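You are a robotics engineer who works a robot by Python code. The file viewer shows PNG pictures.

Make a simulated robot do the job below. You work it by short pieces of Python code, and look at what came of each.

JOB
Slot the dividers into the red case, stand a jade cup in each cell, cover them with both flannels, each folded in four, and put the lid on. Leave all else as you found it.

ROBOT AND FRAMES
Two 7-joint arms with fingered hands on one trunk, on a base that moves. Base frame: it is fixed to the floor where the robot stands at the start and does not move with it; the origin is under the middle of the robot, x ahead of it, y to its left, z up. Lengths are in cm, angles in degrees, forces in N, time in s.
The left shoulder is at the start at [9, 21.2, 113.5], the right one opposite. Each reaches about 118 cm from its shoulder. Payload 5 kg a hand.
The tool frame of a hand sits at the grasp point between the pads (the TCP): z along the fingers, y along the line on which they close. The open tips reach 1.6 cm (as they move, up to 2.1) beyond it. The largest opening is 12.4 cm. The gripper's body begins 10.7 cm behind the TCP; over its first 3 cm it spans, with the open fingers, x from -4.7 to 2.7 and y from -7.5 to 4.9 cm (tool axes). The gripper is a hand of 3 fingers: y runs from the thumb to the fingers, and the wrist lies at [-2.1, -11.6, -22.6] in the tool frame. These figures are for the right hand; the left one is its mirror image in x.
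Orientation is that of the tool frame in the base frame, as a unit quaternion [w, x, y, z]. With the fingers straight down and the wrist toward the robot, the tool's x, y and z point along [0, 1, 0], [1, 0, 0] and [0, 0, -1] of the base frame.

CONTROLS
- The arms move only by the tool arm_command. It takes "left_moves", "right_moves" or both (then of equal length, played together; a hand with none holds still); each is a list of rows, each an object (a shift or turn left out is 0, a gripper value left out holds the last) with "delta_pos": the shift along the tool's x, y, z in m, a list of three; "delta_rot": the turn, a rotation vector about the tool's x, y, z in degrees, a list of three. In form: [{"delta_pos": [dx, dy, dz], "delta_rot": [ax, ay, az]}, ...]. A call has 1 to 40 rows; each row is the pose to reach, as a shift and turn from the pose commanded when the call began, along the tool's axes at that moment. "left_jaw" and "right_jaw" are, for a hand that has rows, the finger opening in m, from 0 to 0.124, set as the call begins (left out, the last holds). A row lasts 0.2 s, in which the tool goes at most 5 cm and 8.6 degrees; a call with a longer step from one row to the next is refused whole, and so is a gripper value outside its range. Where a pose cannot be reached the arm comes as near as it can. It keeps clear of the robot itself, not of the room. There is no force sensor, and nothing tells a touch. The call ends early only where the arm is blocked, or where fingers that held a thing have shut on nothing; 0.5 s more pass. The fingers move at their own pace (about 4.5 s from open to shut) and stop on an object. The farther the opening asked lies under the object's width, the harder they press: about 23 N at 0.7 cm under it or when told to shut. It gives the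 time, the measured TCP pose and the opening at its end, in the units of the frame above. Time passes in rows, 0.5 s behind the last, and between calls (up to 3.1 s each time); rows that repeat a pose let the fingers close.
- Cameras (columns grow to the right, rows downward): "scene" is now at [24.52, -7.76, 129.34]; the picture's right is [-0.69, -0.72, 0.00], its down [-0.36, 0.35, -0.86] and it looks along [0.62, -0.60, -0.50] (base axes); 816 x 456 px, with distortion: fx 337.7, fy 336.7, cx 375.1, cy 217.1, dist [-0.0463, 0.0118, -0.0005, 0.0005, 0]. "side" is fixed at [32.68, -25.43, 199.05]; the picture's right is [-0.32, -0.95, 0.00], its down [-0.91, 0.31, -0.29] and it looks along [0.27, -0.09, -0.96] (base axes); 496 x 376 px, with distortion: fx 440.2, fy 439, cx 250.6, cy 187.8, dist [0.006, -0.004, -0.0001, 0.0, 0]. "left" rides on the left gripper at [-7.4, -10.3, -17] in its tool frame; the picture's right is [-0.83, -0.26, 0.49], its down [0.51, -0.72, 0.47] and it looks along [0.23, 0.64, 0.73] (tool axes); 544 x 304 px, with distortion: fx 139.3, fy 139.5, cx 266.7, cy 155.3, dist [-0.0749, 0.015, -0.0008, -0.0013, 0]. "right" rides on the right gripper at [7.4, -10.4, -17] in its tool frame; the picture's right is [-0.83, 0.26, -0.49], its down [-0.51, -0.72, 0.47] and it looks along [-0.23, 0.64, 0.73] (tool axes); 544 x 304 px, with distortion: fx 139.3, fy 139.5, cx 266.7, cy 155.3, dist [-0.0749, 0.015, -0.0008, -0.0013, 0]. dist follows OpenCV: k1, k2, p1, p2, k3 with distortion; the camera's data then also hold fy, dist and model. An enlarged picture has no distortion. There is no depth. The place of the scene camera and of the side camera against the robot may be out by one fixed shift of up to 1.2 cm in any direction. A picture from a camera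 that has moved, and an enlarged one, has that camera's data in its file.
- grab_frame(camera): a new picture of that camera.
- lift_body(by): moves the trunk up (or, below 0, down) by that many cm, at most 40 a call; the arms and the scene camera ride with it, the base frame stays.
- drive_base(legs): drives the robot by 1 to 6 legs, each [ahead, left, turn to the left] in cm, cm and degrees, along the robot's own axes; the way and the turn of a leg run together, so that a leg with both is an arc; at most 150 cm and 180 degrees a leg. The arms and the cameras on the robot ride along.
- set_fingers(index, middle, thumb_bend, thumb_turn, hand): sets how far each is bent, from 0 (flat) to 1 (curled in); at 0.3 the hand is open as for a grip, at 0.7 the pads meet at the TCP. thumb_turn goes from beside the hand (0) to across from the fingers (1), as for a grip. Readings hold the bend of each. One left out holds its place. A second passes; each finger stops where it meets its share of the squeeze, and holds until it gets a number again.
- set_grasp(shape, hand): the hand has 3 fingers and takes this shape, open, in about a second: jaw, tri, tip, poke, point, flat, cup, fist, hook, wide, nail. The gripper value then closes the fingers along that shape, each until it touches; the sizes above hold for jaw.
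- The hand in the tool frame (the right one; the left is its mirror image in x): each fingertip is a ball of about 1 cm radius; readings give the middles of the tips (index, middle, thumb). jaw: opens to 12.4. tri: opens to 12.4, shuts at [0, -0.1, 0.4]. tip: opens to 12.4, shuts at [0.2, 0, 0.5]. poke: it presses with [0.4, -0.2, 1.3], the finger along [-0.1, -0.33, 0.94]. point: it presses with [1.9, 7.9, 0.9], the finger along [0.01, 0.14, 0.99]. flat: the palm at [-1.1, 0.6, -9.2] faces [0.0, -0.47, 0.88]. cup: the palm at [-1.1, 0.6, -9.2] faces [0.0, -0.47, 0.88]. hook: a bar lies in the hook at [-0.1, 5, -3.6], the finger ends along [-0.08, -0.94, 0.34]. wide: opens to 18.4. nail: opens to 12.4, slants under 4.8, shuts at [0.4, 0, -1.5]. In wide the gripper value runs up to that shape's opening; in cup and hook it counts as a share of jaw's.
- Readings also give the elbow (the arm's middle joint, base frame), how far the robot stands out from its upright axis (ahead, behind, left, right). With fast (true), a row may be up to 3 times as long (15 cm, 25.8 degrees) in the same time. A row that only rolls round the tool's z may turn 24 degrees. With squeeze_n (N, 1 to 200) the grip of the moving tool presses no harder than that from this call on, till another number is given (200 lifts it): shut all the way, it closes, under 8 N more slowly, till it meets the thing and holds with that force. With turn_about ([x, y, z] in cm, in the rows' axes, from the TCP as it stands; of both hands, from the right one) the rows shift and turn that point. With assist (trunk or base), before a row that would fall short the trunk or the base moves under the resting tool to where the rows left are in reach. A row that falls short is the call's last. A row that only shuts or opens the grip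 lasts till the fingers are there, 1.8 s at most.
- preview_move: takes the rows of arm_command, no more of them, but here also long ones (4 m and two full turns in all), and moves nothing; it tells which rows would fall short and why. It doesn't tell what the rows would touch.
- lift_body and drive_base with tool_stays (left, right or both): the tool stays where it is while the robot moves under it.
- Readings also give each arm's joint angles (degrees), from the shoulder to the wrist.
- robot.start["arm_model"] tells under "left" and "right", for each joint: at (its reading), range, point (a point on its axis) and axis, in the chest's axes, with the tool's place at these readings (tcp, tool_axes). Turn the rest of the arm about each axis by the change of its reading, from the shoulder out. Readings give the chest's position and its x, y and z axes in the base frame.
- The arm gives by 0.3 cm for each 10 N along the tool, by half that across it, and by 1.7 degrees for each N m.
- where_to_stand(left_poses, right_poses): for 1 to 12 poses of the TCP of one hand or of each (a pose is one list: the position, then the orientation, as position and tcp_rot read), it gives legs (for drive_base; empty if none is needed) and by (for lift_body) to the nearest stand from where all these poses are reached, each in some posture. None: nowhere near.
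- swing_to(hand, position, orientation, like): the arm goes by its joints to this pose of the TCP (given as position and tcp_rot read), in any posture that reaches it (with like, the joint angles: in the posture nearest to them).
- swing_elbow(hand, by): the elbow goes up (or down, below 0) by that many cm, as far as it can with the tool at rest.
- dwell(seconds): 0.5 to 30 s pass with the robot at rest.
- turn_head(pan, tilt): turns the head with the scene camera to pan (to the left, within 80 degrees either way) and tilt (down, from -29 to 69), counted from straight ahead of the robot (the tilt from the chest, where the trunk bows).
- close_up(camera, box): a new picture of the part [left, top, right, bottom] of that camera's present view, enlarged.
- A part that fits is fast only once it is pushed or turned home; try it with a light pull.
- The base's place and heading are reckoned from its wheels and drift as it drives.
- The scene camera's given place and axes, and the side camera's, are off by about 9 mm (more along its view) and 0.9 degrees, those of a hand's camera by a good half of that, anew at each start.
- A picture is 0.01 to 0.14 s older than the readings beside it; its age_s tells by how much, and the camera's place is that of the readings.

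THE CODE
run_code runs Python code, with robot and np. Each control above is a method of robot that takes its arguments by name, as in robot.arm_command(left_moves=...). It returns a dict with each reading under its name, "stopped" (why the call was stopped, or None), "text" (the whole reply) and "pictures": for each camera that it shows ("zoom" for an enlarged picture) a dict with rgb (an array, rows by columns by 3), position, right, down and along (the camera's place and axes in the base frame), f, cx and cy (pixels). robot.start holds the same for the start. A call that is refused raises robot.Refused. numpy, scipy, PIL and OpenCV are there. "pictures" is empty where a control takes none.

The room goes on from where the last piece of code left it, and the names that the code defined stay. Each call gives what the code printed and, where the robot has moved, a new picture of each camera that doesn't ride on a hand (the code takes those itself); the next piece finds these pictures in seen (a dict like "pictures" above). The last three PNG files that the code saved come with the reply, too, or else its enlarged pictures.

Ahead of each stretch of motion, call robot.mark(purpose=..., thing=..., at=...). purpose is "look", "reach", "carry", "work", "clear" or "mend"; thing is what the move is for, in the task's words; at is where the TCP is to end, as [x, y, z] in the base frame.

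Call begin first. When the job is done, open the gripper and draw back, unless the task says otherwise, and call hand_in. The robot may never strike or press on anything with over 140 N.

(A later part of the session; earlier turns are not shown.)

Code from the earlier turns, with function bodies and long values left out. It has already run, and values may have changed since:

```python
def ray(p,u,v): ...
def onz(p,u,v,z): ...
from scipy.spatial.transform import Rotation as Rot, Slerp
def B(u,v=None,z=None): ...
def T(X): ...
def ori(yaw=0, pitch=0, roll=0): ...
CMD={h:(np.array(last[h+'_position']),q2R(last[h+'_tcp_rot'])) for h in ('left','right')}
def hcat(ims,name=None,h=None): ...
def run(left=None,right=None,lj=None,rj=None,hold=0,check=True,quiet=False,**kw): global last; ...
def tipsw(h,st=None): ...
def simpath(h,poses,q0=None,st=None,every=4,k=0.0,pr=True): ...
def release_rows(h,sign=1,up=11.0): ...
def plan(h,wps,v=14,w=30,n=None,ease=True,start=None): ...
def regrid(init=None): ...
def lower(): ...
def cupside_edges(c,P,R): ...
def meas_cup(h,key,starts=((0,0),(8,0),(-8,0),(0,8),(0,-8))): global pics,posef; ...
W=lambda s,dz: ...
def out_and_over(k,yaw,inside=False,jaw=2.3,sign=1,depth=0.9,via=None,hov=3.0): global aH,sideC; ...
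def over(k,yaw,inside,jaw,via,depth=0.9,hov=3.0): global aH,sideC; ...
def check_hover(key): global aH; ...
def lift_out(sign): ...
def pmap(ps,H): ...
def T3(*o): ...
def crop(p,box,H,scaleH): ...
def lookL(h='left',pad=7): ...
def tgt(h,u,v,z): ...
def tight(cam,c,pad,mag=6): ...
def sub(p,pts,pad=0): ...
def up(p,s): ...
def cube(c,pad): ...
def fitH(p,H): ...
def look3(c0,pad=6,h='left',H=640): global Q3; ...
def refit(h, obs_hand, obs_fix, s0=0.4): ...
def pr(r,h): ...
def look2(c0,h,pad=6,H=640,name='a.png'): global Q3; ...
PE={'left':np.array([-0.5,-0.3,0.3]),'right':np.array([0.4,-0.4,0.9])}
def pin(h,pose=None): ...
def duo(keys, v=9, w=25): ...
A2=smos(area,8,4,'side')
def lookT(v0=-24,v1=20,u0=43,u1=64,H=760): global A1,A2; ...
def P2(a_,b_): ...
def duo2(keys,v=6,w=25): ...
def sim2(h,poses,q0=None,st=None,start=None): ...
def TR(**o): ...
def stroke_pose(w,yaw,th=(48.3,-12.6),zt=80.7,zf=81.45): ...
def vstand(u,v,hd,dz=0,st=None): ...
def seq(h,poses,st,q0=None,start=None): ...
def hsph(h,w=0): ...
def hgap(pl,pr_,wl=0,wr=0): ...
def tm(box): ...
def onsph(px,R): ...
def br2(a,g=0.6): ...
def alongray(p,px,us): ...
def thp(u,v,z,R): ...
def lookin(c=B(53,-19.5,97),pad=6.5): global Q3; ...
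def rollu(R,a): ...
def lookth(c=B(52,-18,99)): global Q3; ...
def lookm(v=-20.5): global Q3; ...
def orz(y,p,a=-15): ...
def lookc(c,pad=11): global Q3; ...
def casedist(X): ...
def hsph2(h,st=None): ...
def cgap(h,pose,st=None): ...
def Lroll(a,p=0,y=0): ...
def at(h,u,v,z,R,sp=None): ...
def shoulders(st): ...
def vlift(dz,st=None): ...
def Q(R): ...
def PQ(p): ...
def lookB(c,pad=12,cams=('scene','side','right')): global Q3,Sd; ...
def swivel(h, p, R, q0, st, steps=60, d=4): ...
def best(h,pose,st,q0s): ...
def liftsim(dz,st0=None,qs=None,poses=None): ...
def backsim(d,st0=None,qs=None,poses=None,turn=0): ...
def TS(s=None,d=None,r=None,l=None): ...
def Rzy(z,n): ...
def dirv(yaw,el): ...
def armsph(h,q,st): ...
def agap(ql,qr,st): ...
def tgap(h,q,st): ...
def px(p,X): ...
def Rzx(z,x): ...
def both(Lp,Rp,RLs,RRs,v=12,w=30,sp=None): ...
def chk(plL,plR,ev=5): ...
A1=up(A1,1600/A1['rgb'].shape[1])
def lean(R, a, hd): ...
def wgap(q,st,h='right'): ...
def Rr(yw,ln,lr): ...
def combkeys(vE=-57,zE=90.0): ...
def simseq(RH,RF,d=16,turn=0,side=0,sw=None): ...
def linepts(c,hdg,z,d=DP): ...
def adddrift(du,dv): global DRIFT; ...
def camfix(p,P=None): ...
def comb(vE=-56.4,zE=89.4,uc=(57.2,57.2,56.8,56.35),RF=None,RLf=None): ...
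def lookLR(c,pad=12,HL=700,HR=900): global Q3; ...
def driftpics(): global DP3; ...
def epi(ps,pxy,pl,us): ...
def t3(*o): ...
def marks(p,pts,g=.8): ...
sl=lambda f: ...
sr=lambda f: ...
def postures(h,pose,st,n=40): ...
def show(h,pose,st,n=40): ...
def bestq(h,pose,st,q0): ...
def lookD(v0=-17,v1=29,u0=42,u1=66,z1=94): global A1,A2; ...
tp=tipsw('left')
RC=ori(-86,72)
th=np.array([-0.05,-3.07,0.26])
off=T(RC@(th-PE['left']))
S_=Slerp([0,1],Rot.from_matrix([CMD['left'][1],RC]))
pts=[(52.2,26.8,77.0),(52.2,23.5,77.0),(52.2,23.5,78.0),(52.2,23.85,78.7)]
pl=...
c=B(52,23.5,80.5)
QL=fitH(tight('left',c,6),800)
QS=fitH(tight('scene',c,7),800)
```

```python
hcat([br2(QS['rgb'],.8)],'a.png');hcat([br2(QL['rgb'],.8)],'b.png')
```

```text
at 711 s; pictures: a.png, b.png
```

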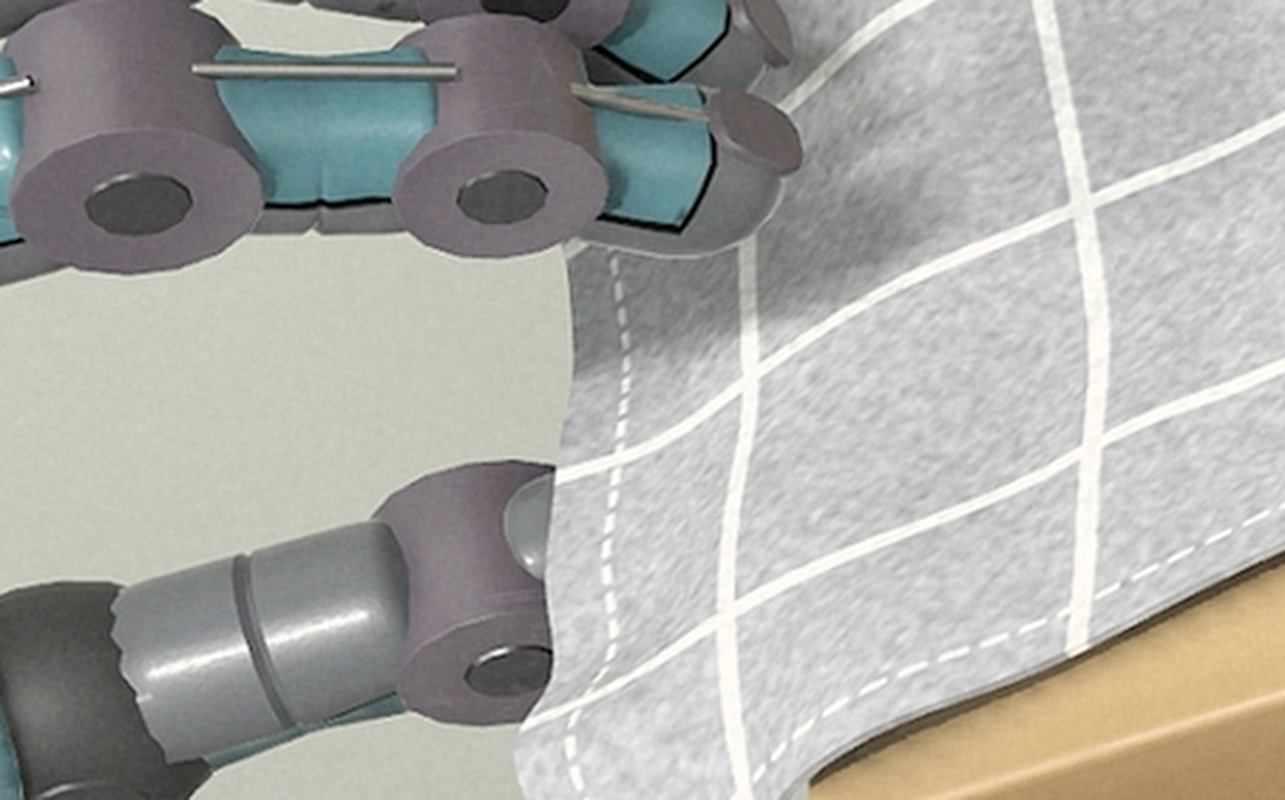

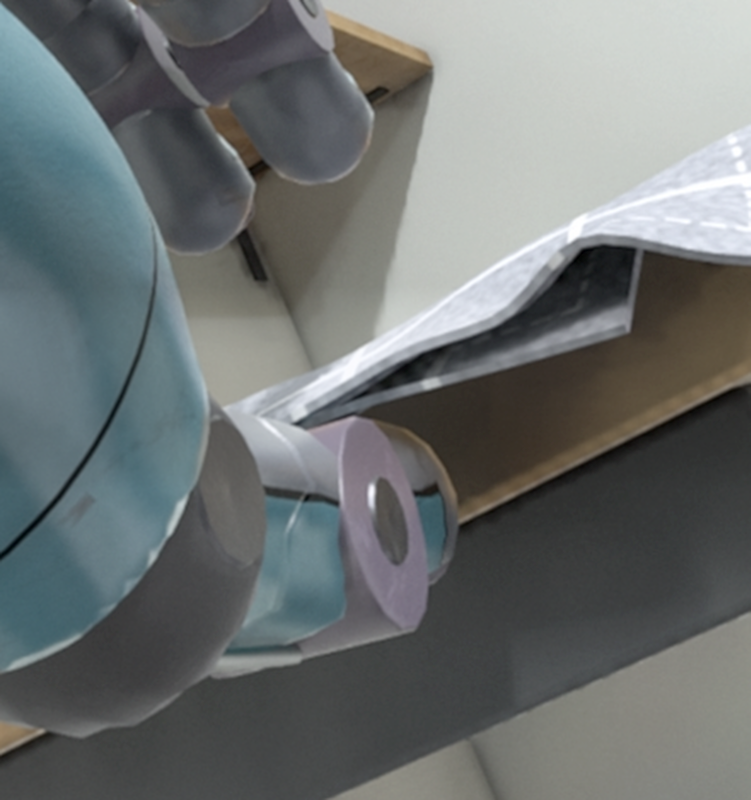

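```python
r=robot.set_fingers(index=.76,middle=.74,thumb_bend=.73,hand='left'); last=r; pr(r,'left')
QL=fitH(tight('left',c,6),800); QS=fitH(tight('scene',c,7),800)
hcat([br2(QS['rgb'],.8)],'a.png');hcat([br2(QL['rgb'],.8)],'b.png'); print(pin('left'),T(tipsw('left')))
for nm,b_ in (('lowR near',(1301,655)),('lowR H',(1296,465)),('topR near',(1290,620)),('R fold',(1286,284)),('L9 low',(1224,664)),('L5 low',(753,731)),('L5 fold',(722,345))): print(nm,T(onz(camfix(A2),*b_,81)).round(1))
```

```text
712.4 [52.42 22.75 81.61] 0.47 [0.71, 0.73, 0.7, 1.0] [[-1.0, 0.89, -0.05], [1.54, 0.28, -0.13], [-0.19, -0.82, 0.27]]
[52.31 23.06 81.35] [[51.28 23.05 82.51]
 [53.8  23.48 81.95]
 [52.08 23.33 80.78]]
lowR near [ 45.8 -11.5  81. ]
lowR H [ 52.1 -12.   81. ]
topR near [ 47.  -11.3  81. ]
R fold [ 58.3 -12.4  81. ]
L9 low [45.9 -8.9 81. ]
L5 low [45.7  6.8 81. ]
L5 fold [58.7  7.  81. ]
at 713 s; pictures: scene, side, a.png, b.png
```

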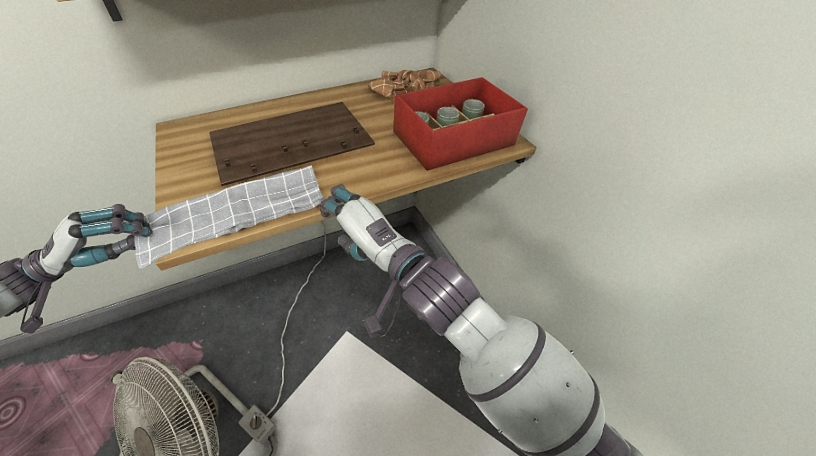

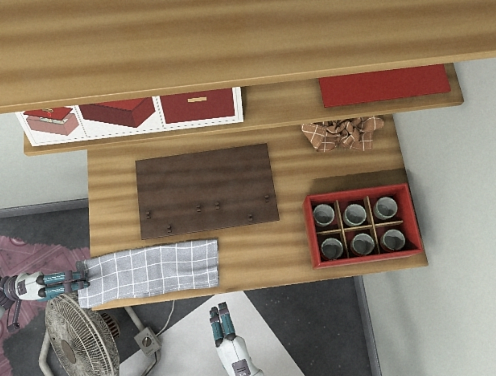

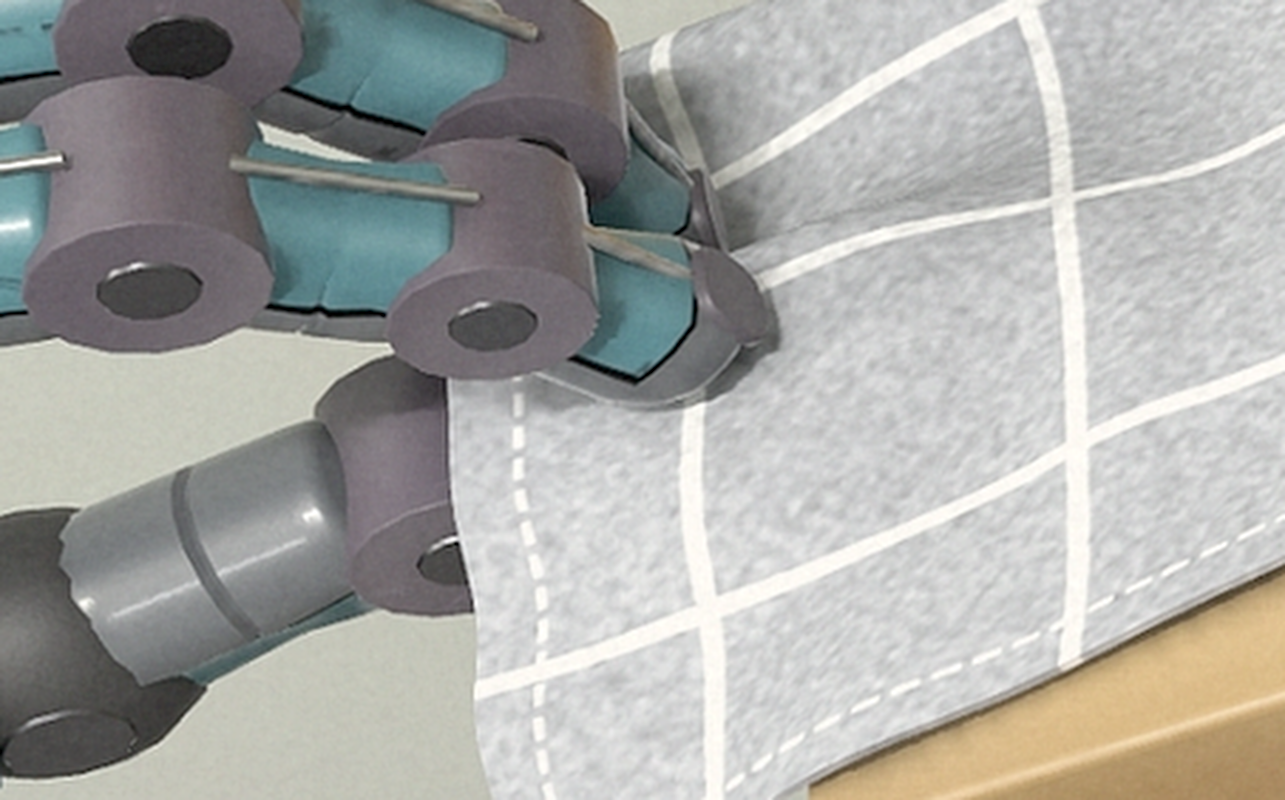

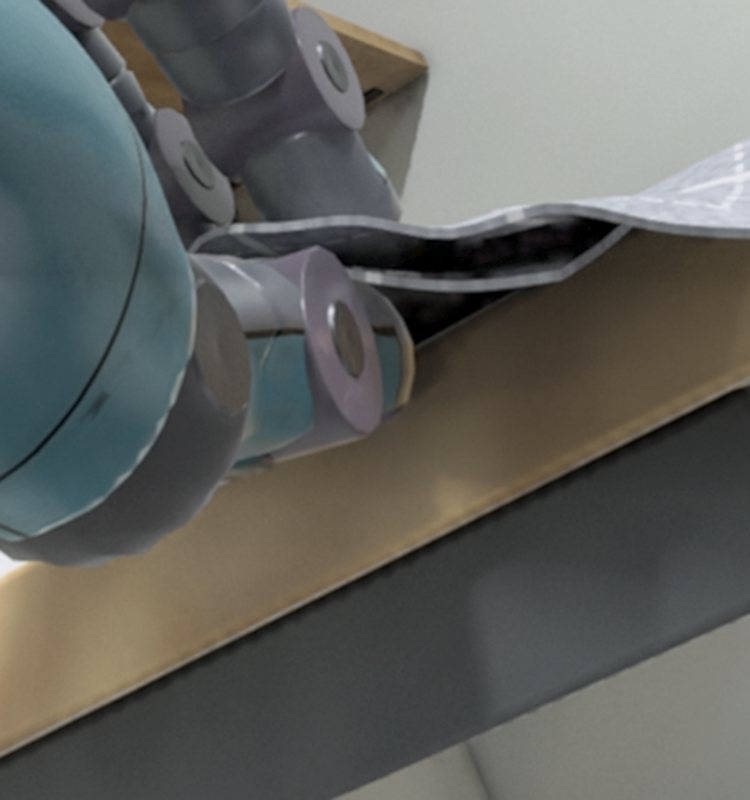

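```python
W=[((52.3,23.0,84),68),((52.3,19.3,88.6),52),((52.4,13,92.5),32),((52.5,5,93.8),12),((52.6,-2.5,91),-5),((52.7,-7,86.6),-15),((52.7,-9.0,83.9),-20)]
pl=plan('left',[at('left',*p,ori(-88,a)) for p,a in W[:-1]]+[at('left',*W[-1][0],ori(-88,W[-1][1]),5)],v=9,w=28)
o=simpath('left',pl,every=6); qr=np.array(last['right_joint angles'],float); print(min(agap(q,qr,last) for q,_ in o))
robot.mark(purpose='work',thing='grey flannel, second fold',at=list(pl[-1][0]))
r=run(left=pl,hold=1)
lookD(-17,12,43,62,88)
c=B(52,-8,82.5); QR=fitH(tight('right',c,8),900); hcat([br2(QR['rgb'],.8)],'c.png')
```

```text
5 [52. 19. 89.] [ 99  57 -88  75   2  62  69] m 53 e 0.0 elb [ 15.  60. 108.] wr [54. 44. 93.]
   11 [53. 10. 93.] [ 123   51 -105   87  -24   44  100] m 42 e 0.0 elb [ 20.  56. 119.] wr [ 54.  30. 109.]
   17 [53. -1. 93.] [ 138   31 -123   84  -39   41  126] m 24 e 0.0 elb [ 27.  43. 130.] wr [ 54.  11. 115.]
   23 [53. -9. 86.] [ 138   12 -131   73  -43   45  137] m 16 e 0.0 elb [ 29.  27. 130.] wr [ 55.  -4. 111.]
   27 [ 53. -10.  84.] [ 137    8 -133   69  -44   47  139] m 14 e 0.0 elb [ 30.  24. 129.] wr [ 55.  -7. 109.]
(10.0, (14, 17))
t 719.6 None
left T [52.83 -9.91 84.  ] err [-0.04  0.03  0.05] 0.1 open 0.49 q [ 132   11 -124   70  -55   51  144] elb [ 30.  26. 126.]
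  tips [[-0.96, 0.49, -0.12], [1.39, -0.04, -0.25], [-0.25, -1.32, 0.45]] [0.73, 0.74, 0.69, 1.0]
at 720 s; pictures: scene, side, a.png, b.png, c.png
```

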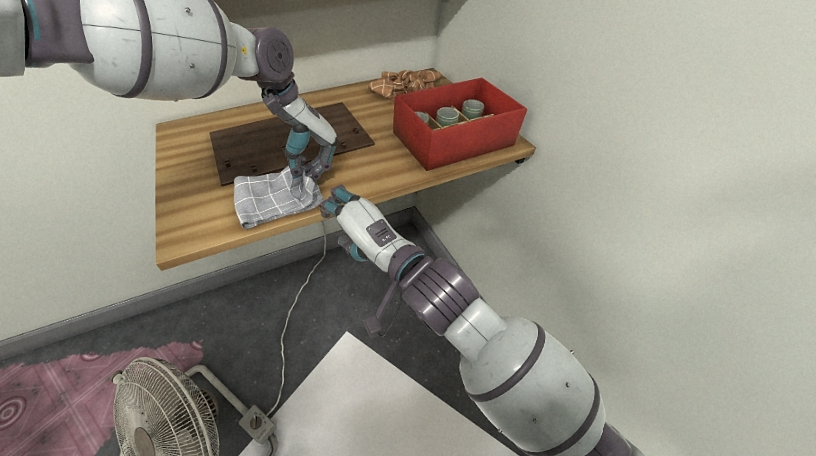

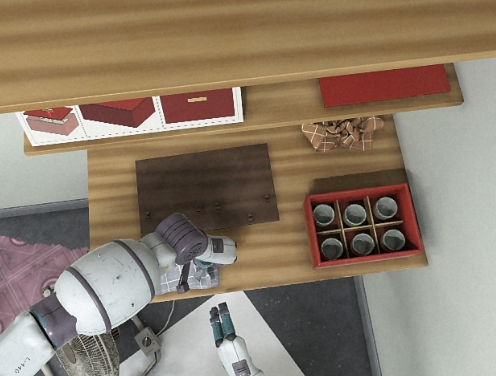

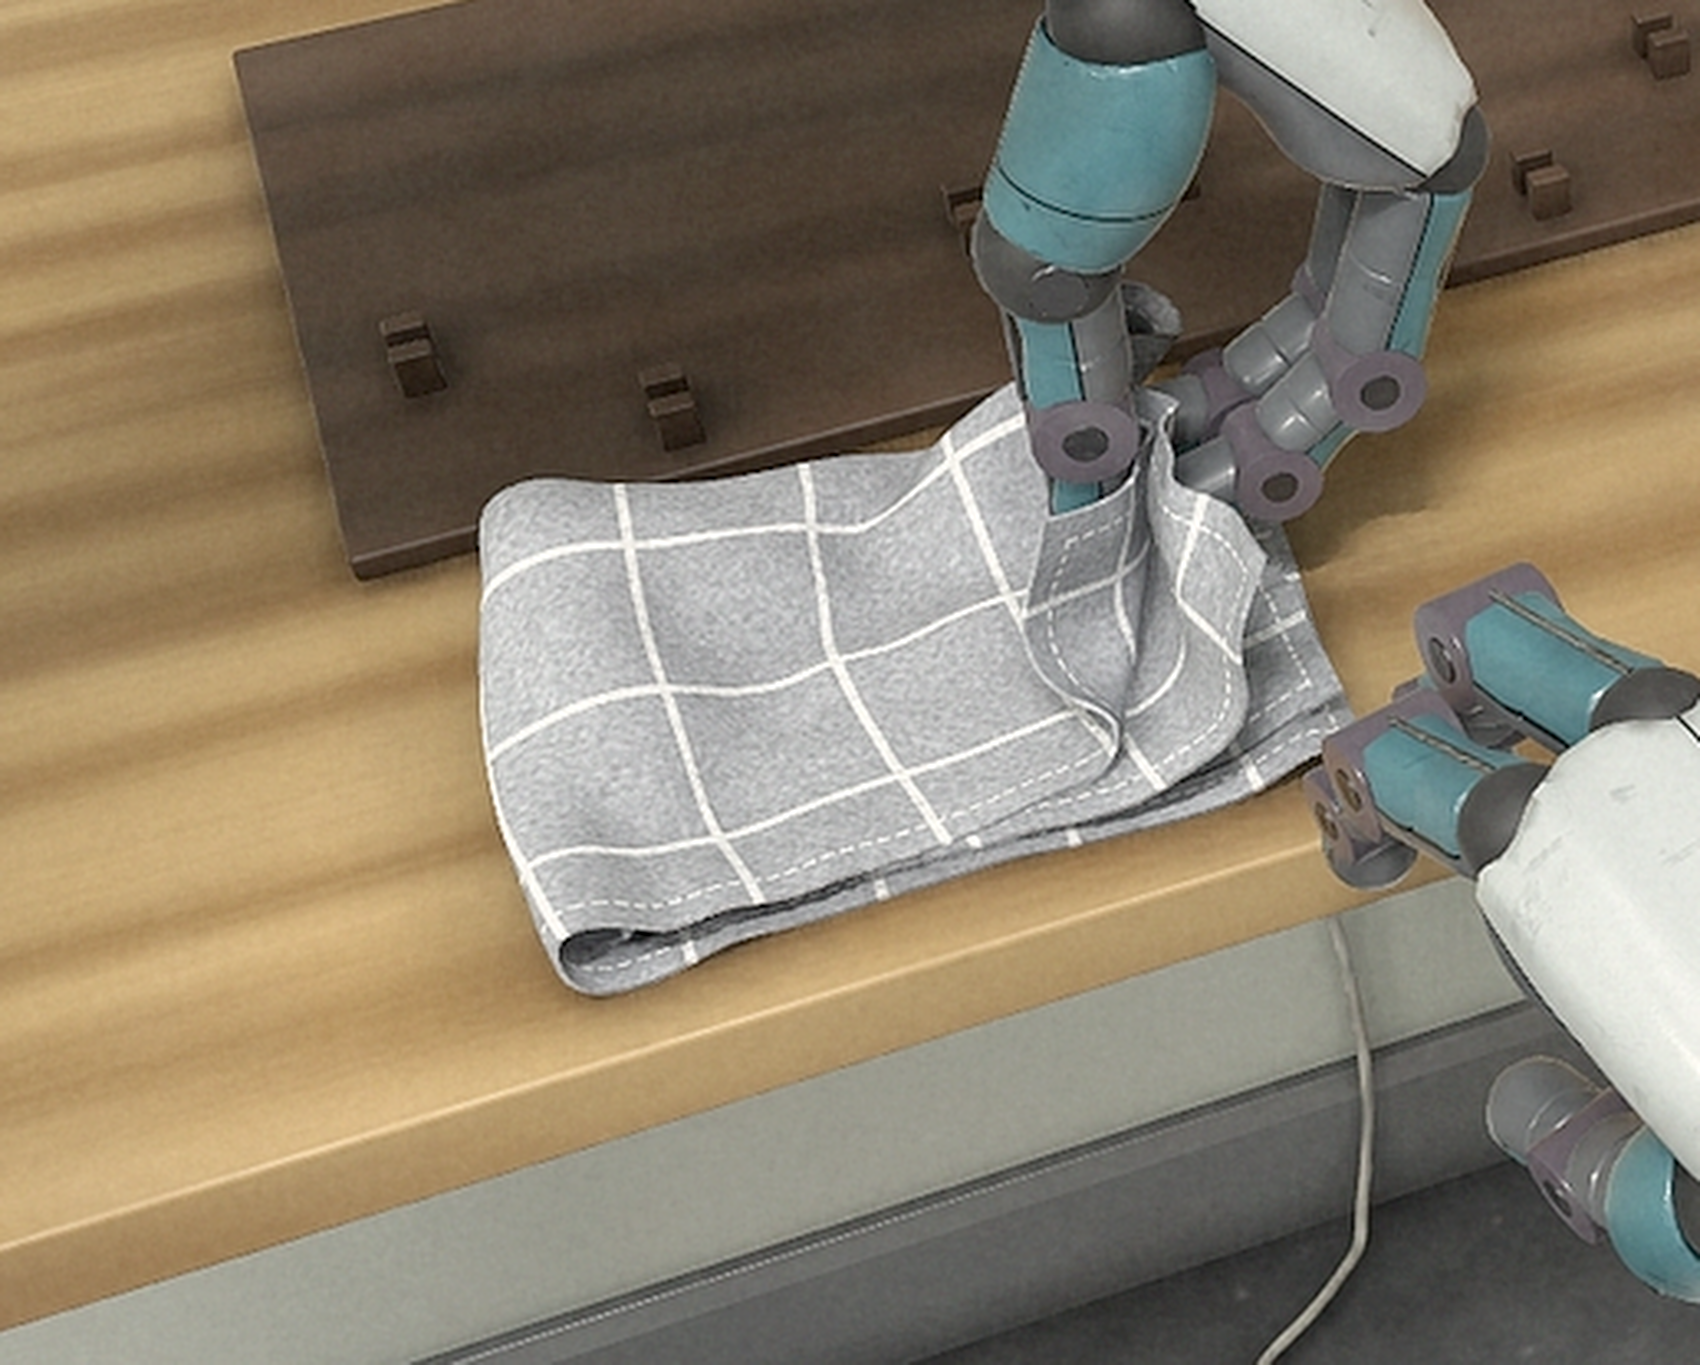

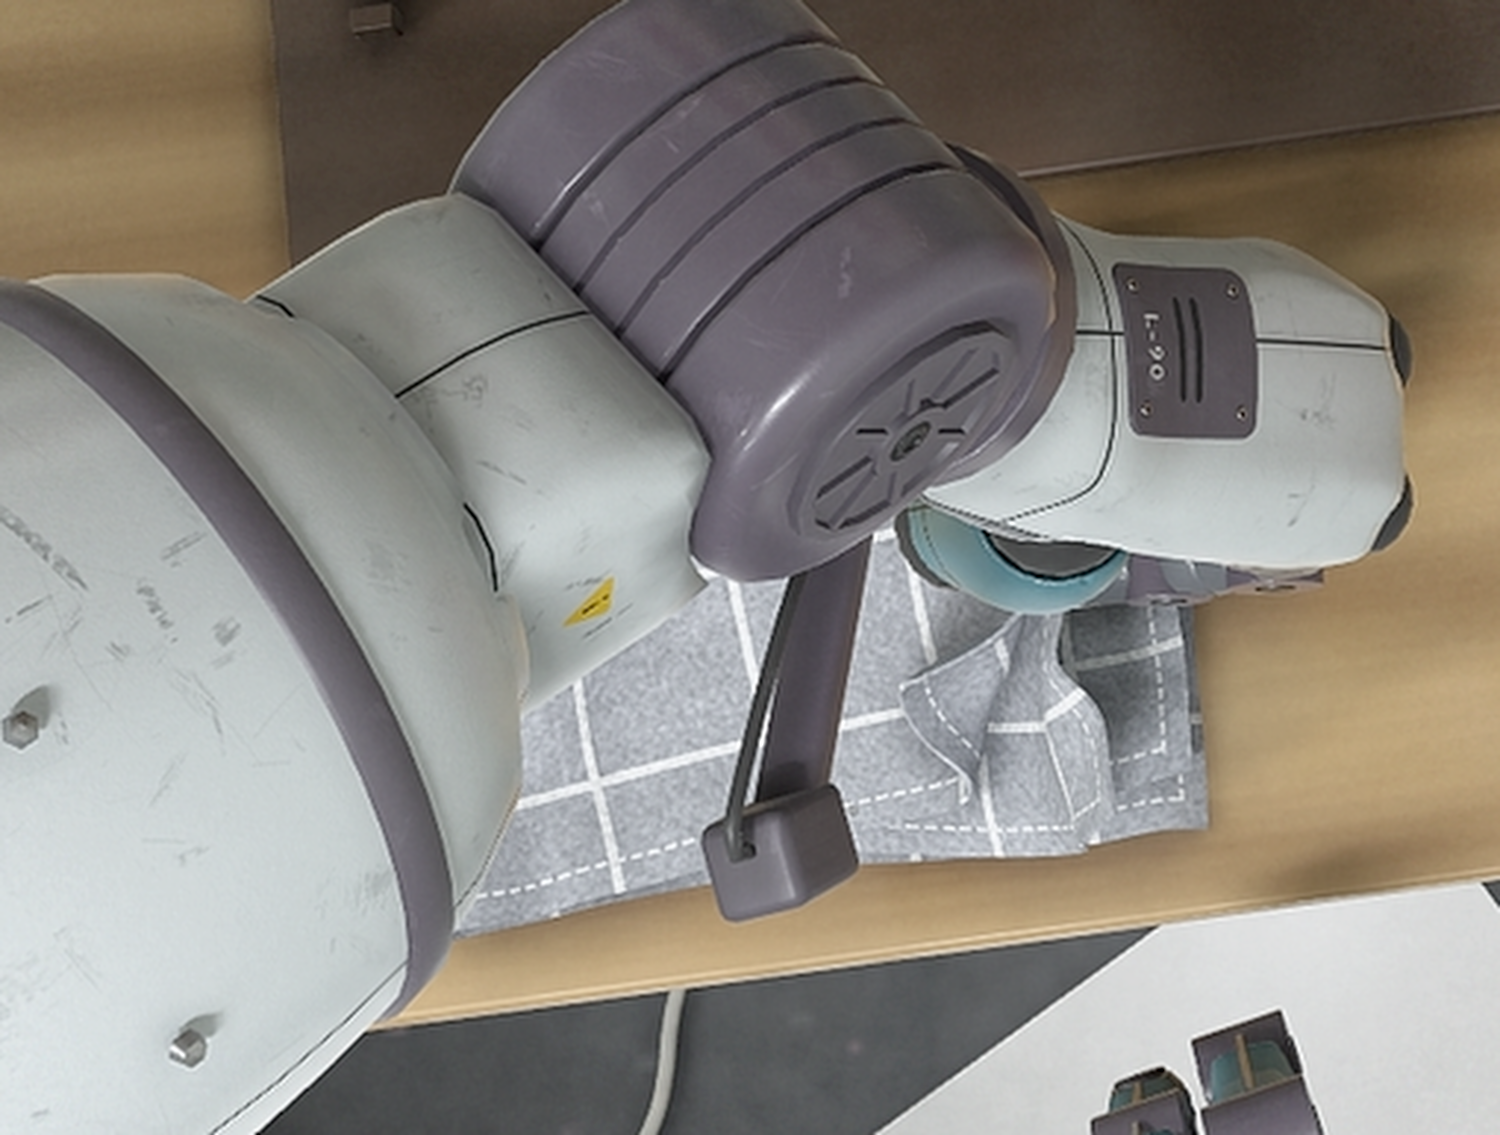

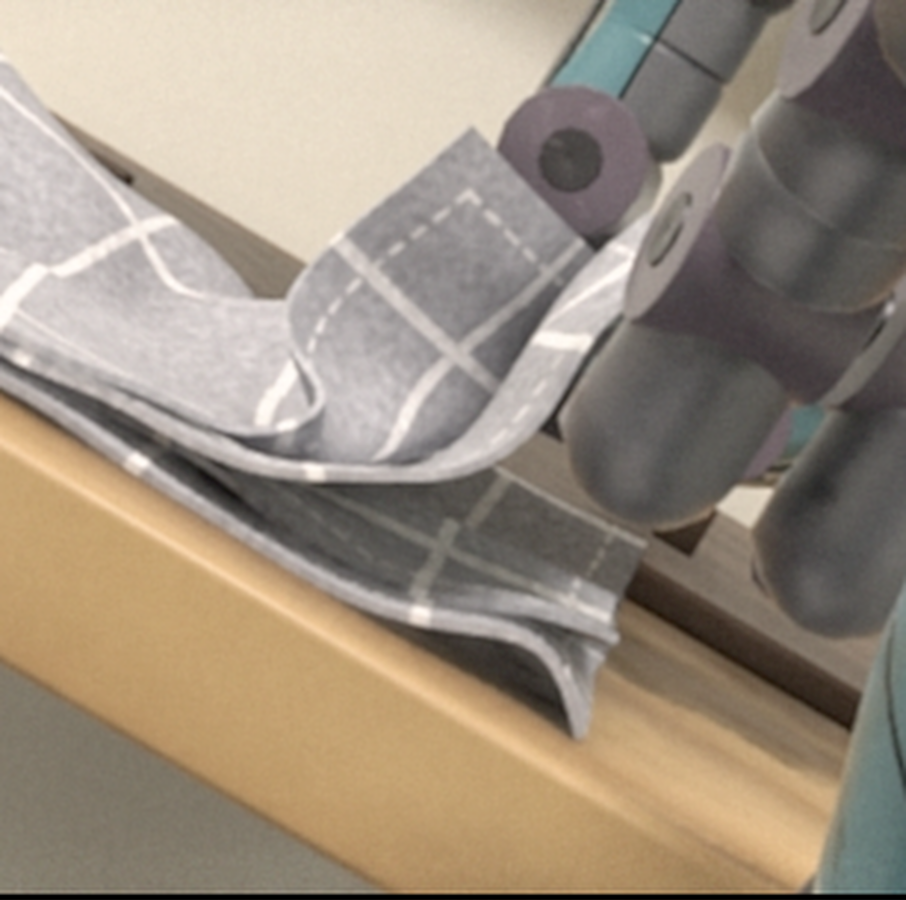

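```python
pl=plan('left',[at('left',52.7,-9.2,83.6,ori(-88,-38))],v=4,w=22)
simpath('left',pl,every=6)
r=run(left=pl)
c=B(51,-8,82.5); QS=fitH(tight('scene',c,8),800); hcat([br2(QS['rgb'],.8)],'a.png'); QR=fitH(tight('right',c,8),800); hcat([br2(QR['rgb'],.8)],'c.png'); print(T(tipsw('left')))
```

```text
5 [ 53. -10.  84.] [ 132    0 -130   59  -57   64  147] m 17 e 0.0 elb [ 29.  17. 126.] wr [ 55. -14. 109.]
   6 [ 53. -10.  84.] [ 132    0 -130   58  -57   65  147] m 17 e 0.0 elb [ 29.  17. 126.] wr [ 55. -15. 108.]
t 721.4 None
left T [ 52.85 -10.17  83.57] err [-0.01 -0.02  0.03] 0.2 open 0.49 q [ 130    1 -124   58  -63   68  149] elb [ 30.  18. 124.]
  tips [[-1.02, 0.39, -0.22], [1.39, -0.04, -0.25], [-0.21, -1.37, 0.36]] [0.73, 0.74, 0.69, 1.0]
[[ 51.7  -10.05  83.54]
 [ 54.09  -9.65  83.83]
 [ 52.45  -8.28  84.17]]
at 722 s; pictures: scene, side, a.png, c.png
```

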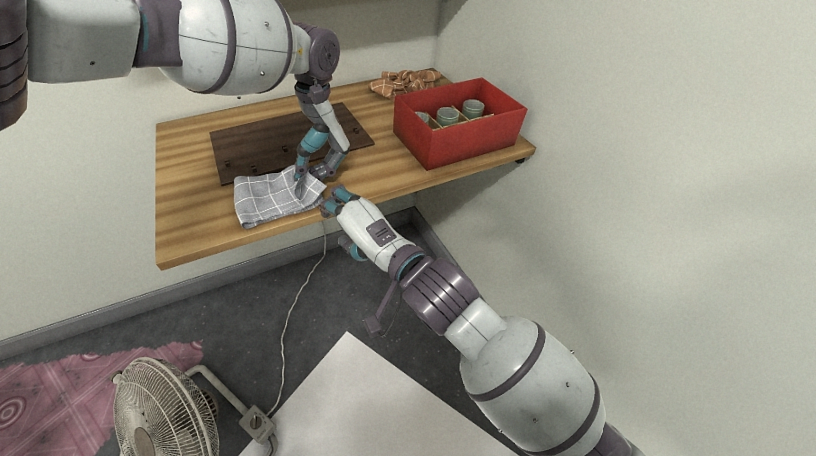

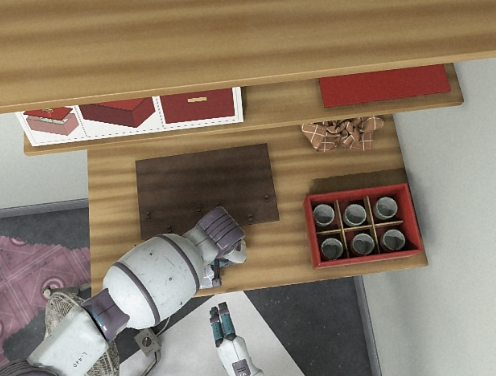

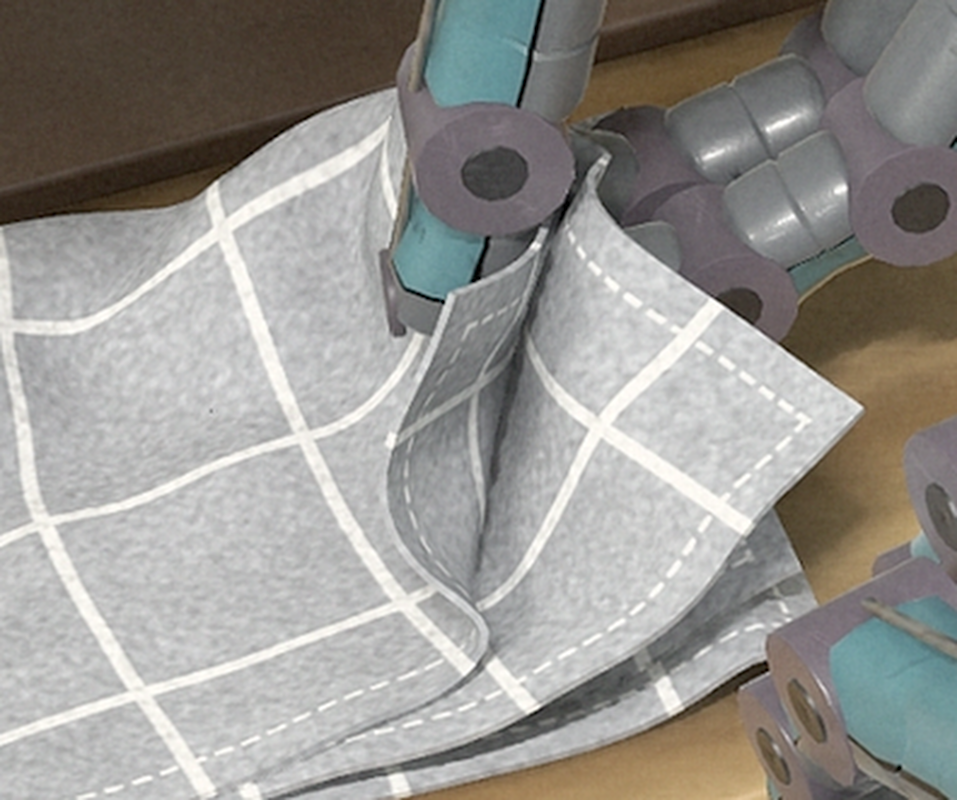

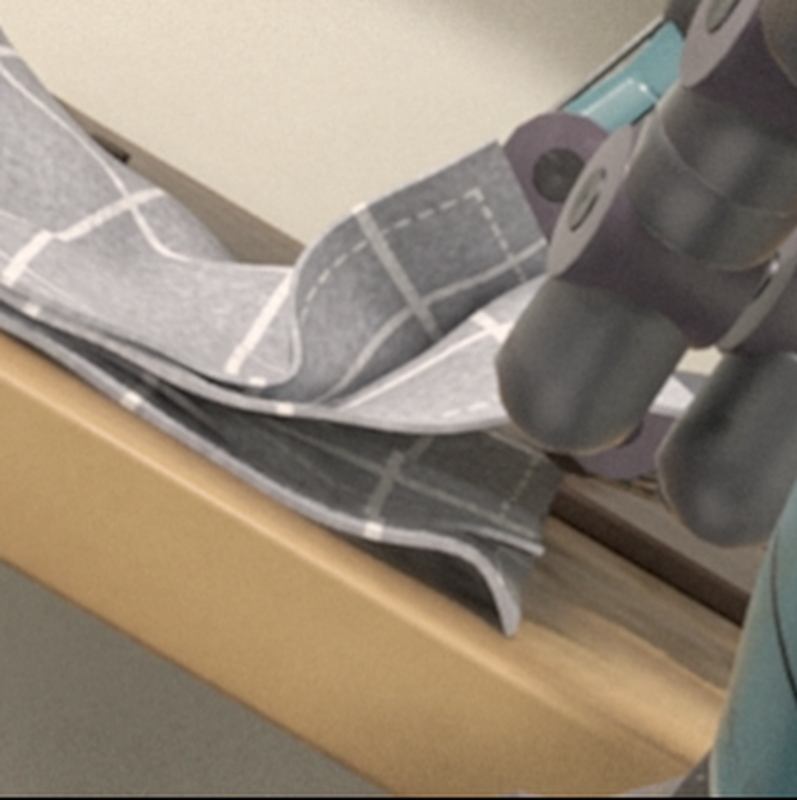

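```python
r=robot.set_fingers(index=.69,middle=.69,thumb_bend=.65,hand='left'); last=r; pr(r,'left')
pl=plan('left',[at('left',52.3,-12,83.6,ori(-88,-34)),at('left',52,-14.3,84.2,ori(-88,-26)),at('left',52,-14.5,88,ori(-88,-14))],v=5,w=22)
o=simpath('left',pl,every=6); print(min(agap(q,qr,last) for q,_ in o))
robot.mark(purpose='clear',thing='grey flannel',at=list(pl[-1][0]))
r=run(left=pl)
c=B(51,-3,82); QS=fitH(tight('scene',c,12),900); hcat([br2(QS['rgb'],.8)],'a.png'); QR=fitH(tight('right',B(50,-8,82),8),800); hcat([br2(QR['rgb'],.8)],'c.png'); QL=fitH(tight('left',c,11),900); hcat([br2(QL['rgb'],.8)],'b.png')
```

```text
723.1 [ 52.86 -10.15  83.57] 1.4 [0.7, 0.69, 0.66, 1.0] [[-0.78, 0.93, 0.37], [1.43, 1.17, 0.33], [-0.11, -1.86, 0.38]]
   5 [ 52. -15.  84.] [ 129    3 -120   60  -62   61  149] m 23 e 0.0 elb [ 30.  19. 124.] wr [ 54. -15. 109.]
   11 [ 52. -15.  88.] [ 130   11 -114   69  -60   53  147] m 25 e 0.0 elb [ 30.  26. 125.] wr [ 54. -10. 113.]
(9.9, (18, 17))
t 726.0 None
left T [ 52.15 -15.43  88.08] err [-0.01  0.01 -0.  ] 0.4 open 1.52 q [ 130   12 -114   69  -60   53  147] elb [ 30.  26. 125.]
  tips [[-0.76, 1.13, 0.45], [1.43, 1.17, 0.33], [-0.21, -1.81, 0.34]] [0.69, 0.69, 0.66, 1.0]
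at 726 s; pictures: scene, side, a.png, c.png, b.png
```

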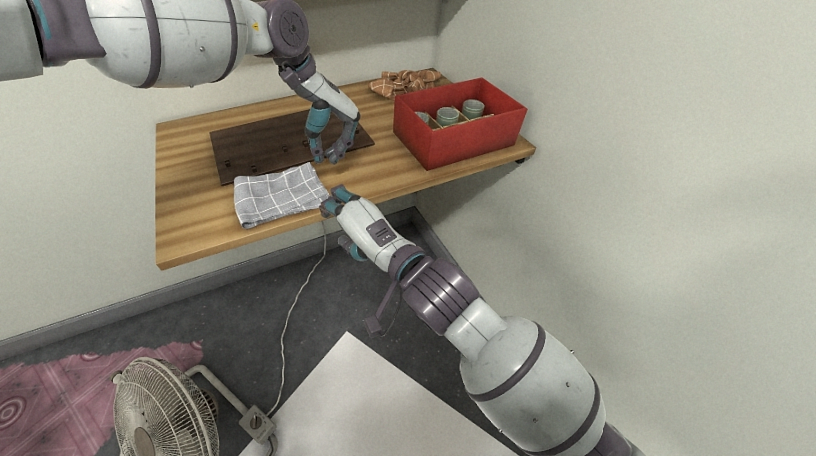

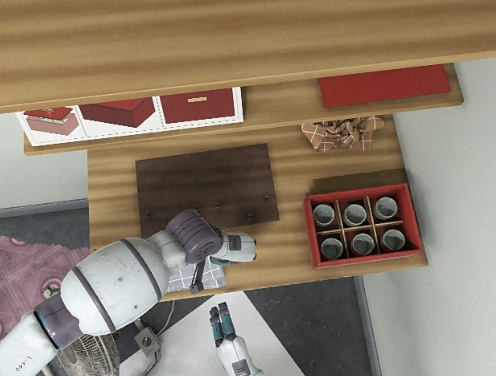

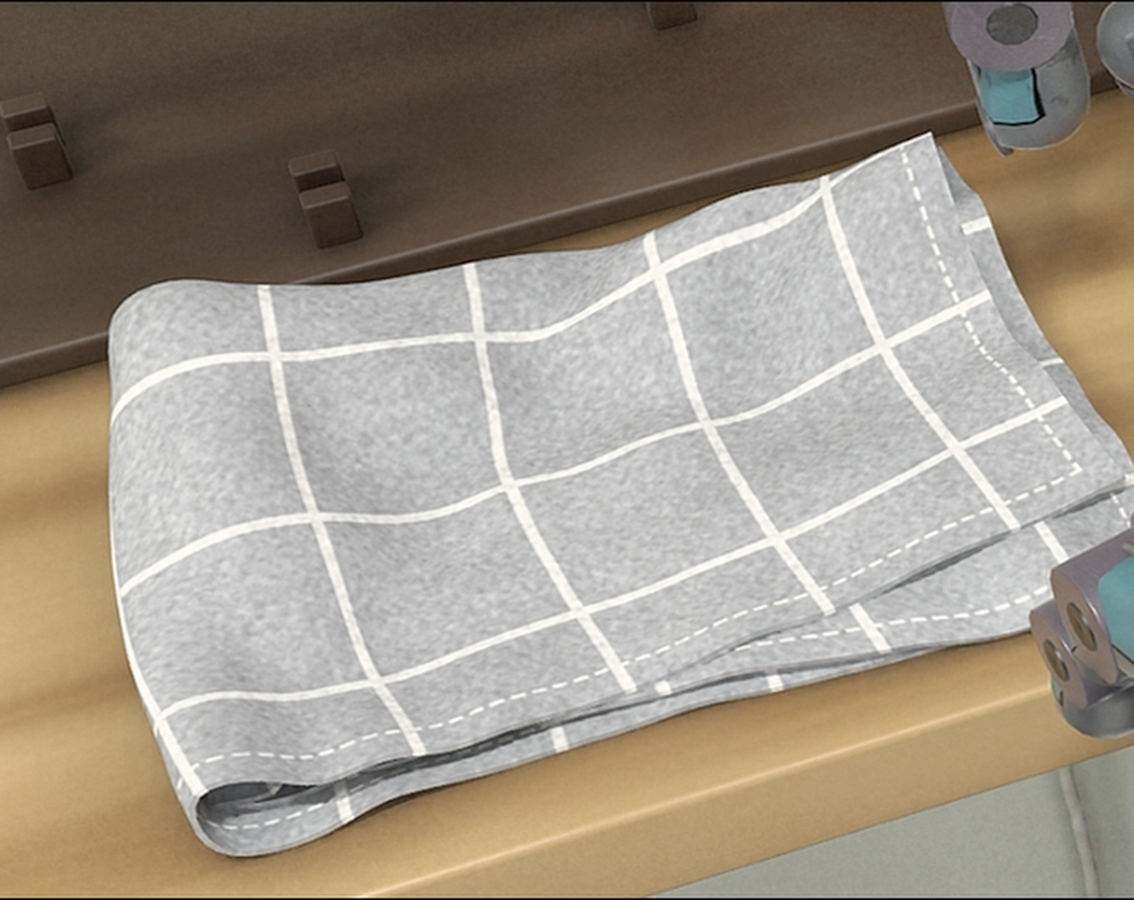

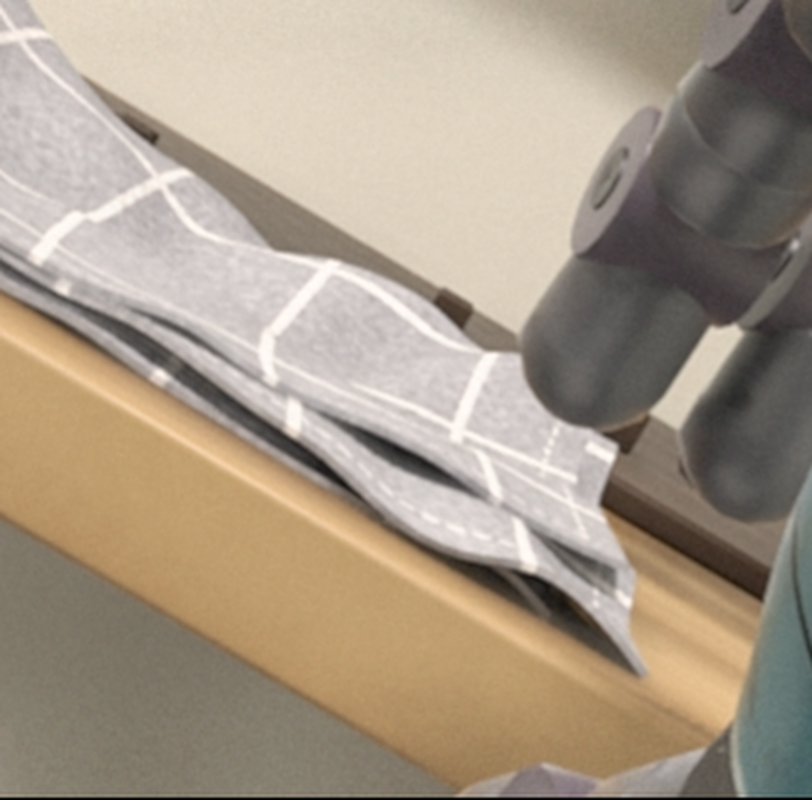

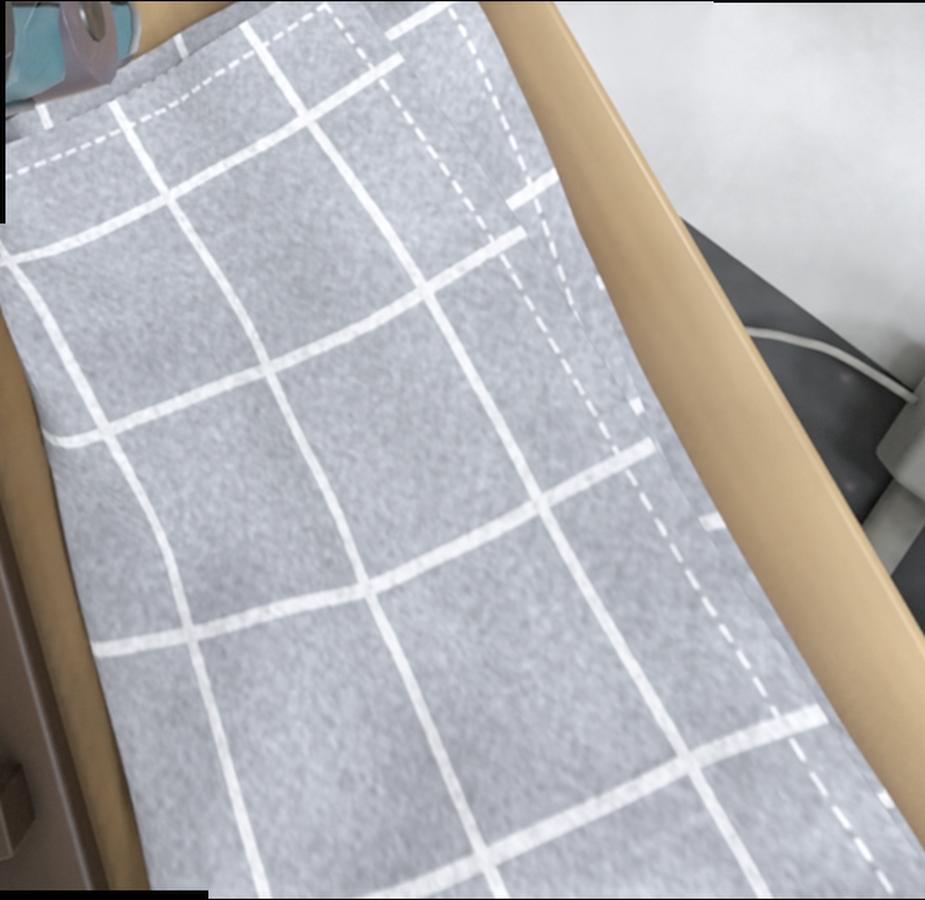

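```python
RS=ori(-86,0)
pl=plan('left',[at('left',52.6,-7,87.5,ori(-87,-6)),at('left',53,-2.8,85,RS),at('left',53,-2.8,81.95,RS,4)],v=7,w=22)
simpath('left',pl,every=8)
robot.mark(purpose='work',thing='grey flannel, slide to the edge',at=list(at('left',47.8,-2.8,81.95,RS)[0]))
r=run(left=pl,lj=7.4)
print(T(tipsw('left')))
pl=plan('left',[at('left',47.8,-2.8,81.95,RS)],v=4.5)
r=run(left=pl)
c=B(47,-3,81); QS=fitH(tight('scene',c,12),900); hcat([br2(QS['rgb'],.8)],'a.png'); QR=fitH(tight('right',B(43,-7,81),8),800); hcat([br2(QR['rgb'],.8)],'c.png'); QL=fitH(tight('left',B(44,-3,81),11),900); hcat([br2(QL['rgb'],.8)],'b.png')
```

```text
7 [53. -6. 87.] [ 128   26 -111   79  -59   46  141] m 31 e 0.0 elb [ 29.  38. 123.] wr [ 54.   3. 111.]
   15 [53. -4. 82.] [ 122   30 -110   80  -59   41  135] m 37 e 0.0 elb [ 28.  41. 118.] wr [ 54.   8. 105.]
t 729.5 None
left T [53.13 -3.7  82.29] err [-0.04 -0.01  0.18] 0.3 open 7.51 q [ 122   30 -109   80  -59   41  136] elb [ 28.  41. 118.]
  tips [[-0.77, 4.53, 0.5], [1.56, 4.66, 0.54], [-0.01, -4.84, 0.33]] [0.46, 0.46, 0.45, 1.0]
[[52.55 -7.68 81.84]
 [54.88 -7.64 81.81]
 [52.62  1.72 81.98]]
t 731.7 None
left T [47.92 -3.71 82.26] err [-0.05 -0.01  0.15] 0.3 open 6.15 q [ 125   33 -113   90  -64   36  143] elb [ 28.  44. 120.]
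  tips [[-0.83, 4.03, 0.5], [1.59, 3.99, 0.48], [0.0, -4.07, 0.45]] [0.5, 0.5, 0.52, 1.0]
at 732 s; pictures: scene, side, a.png, c.png, b.png
```

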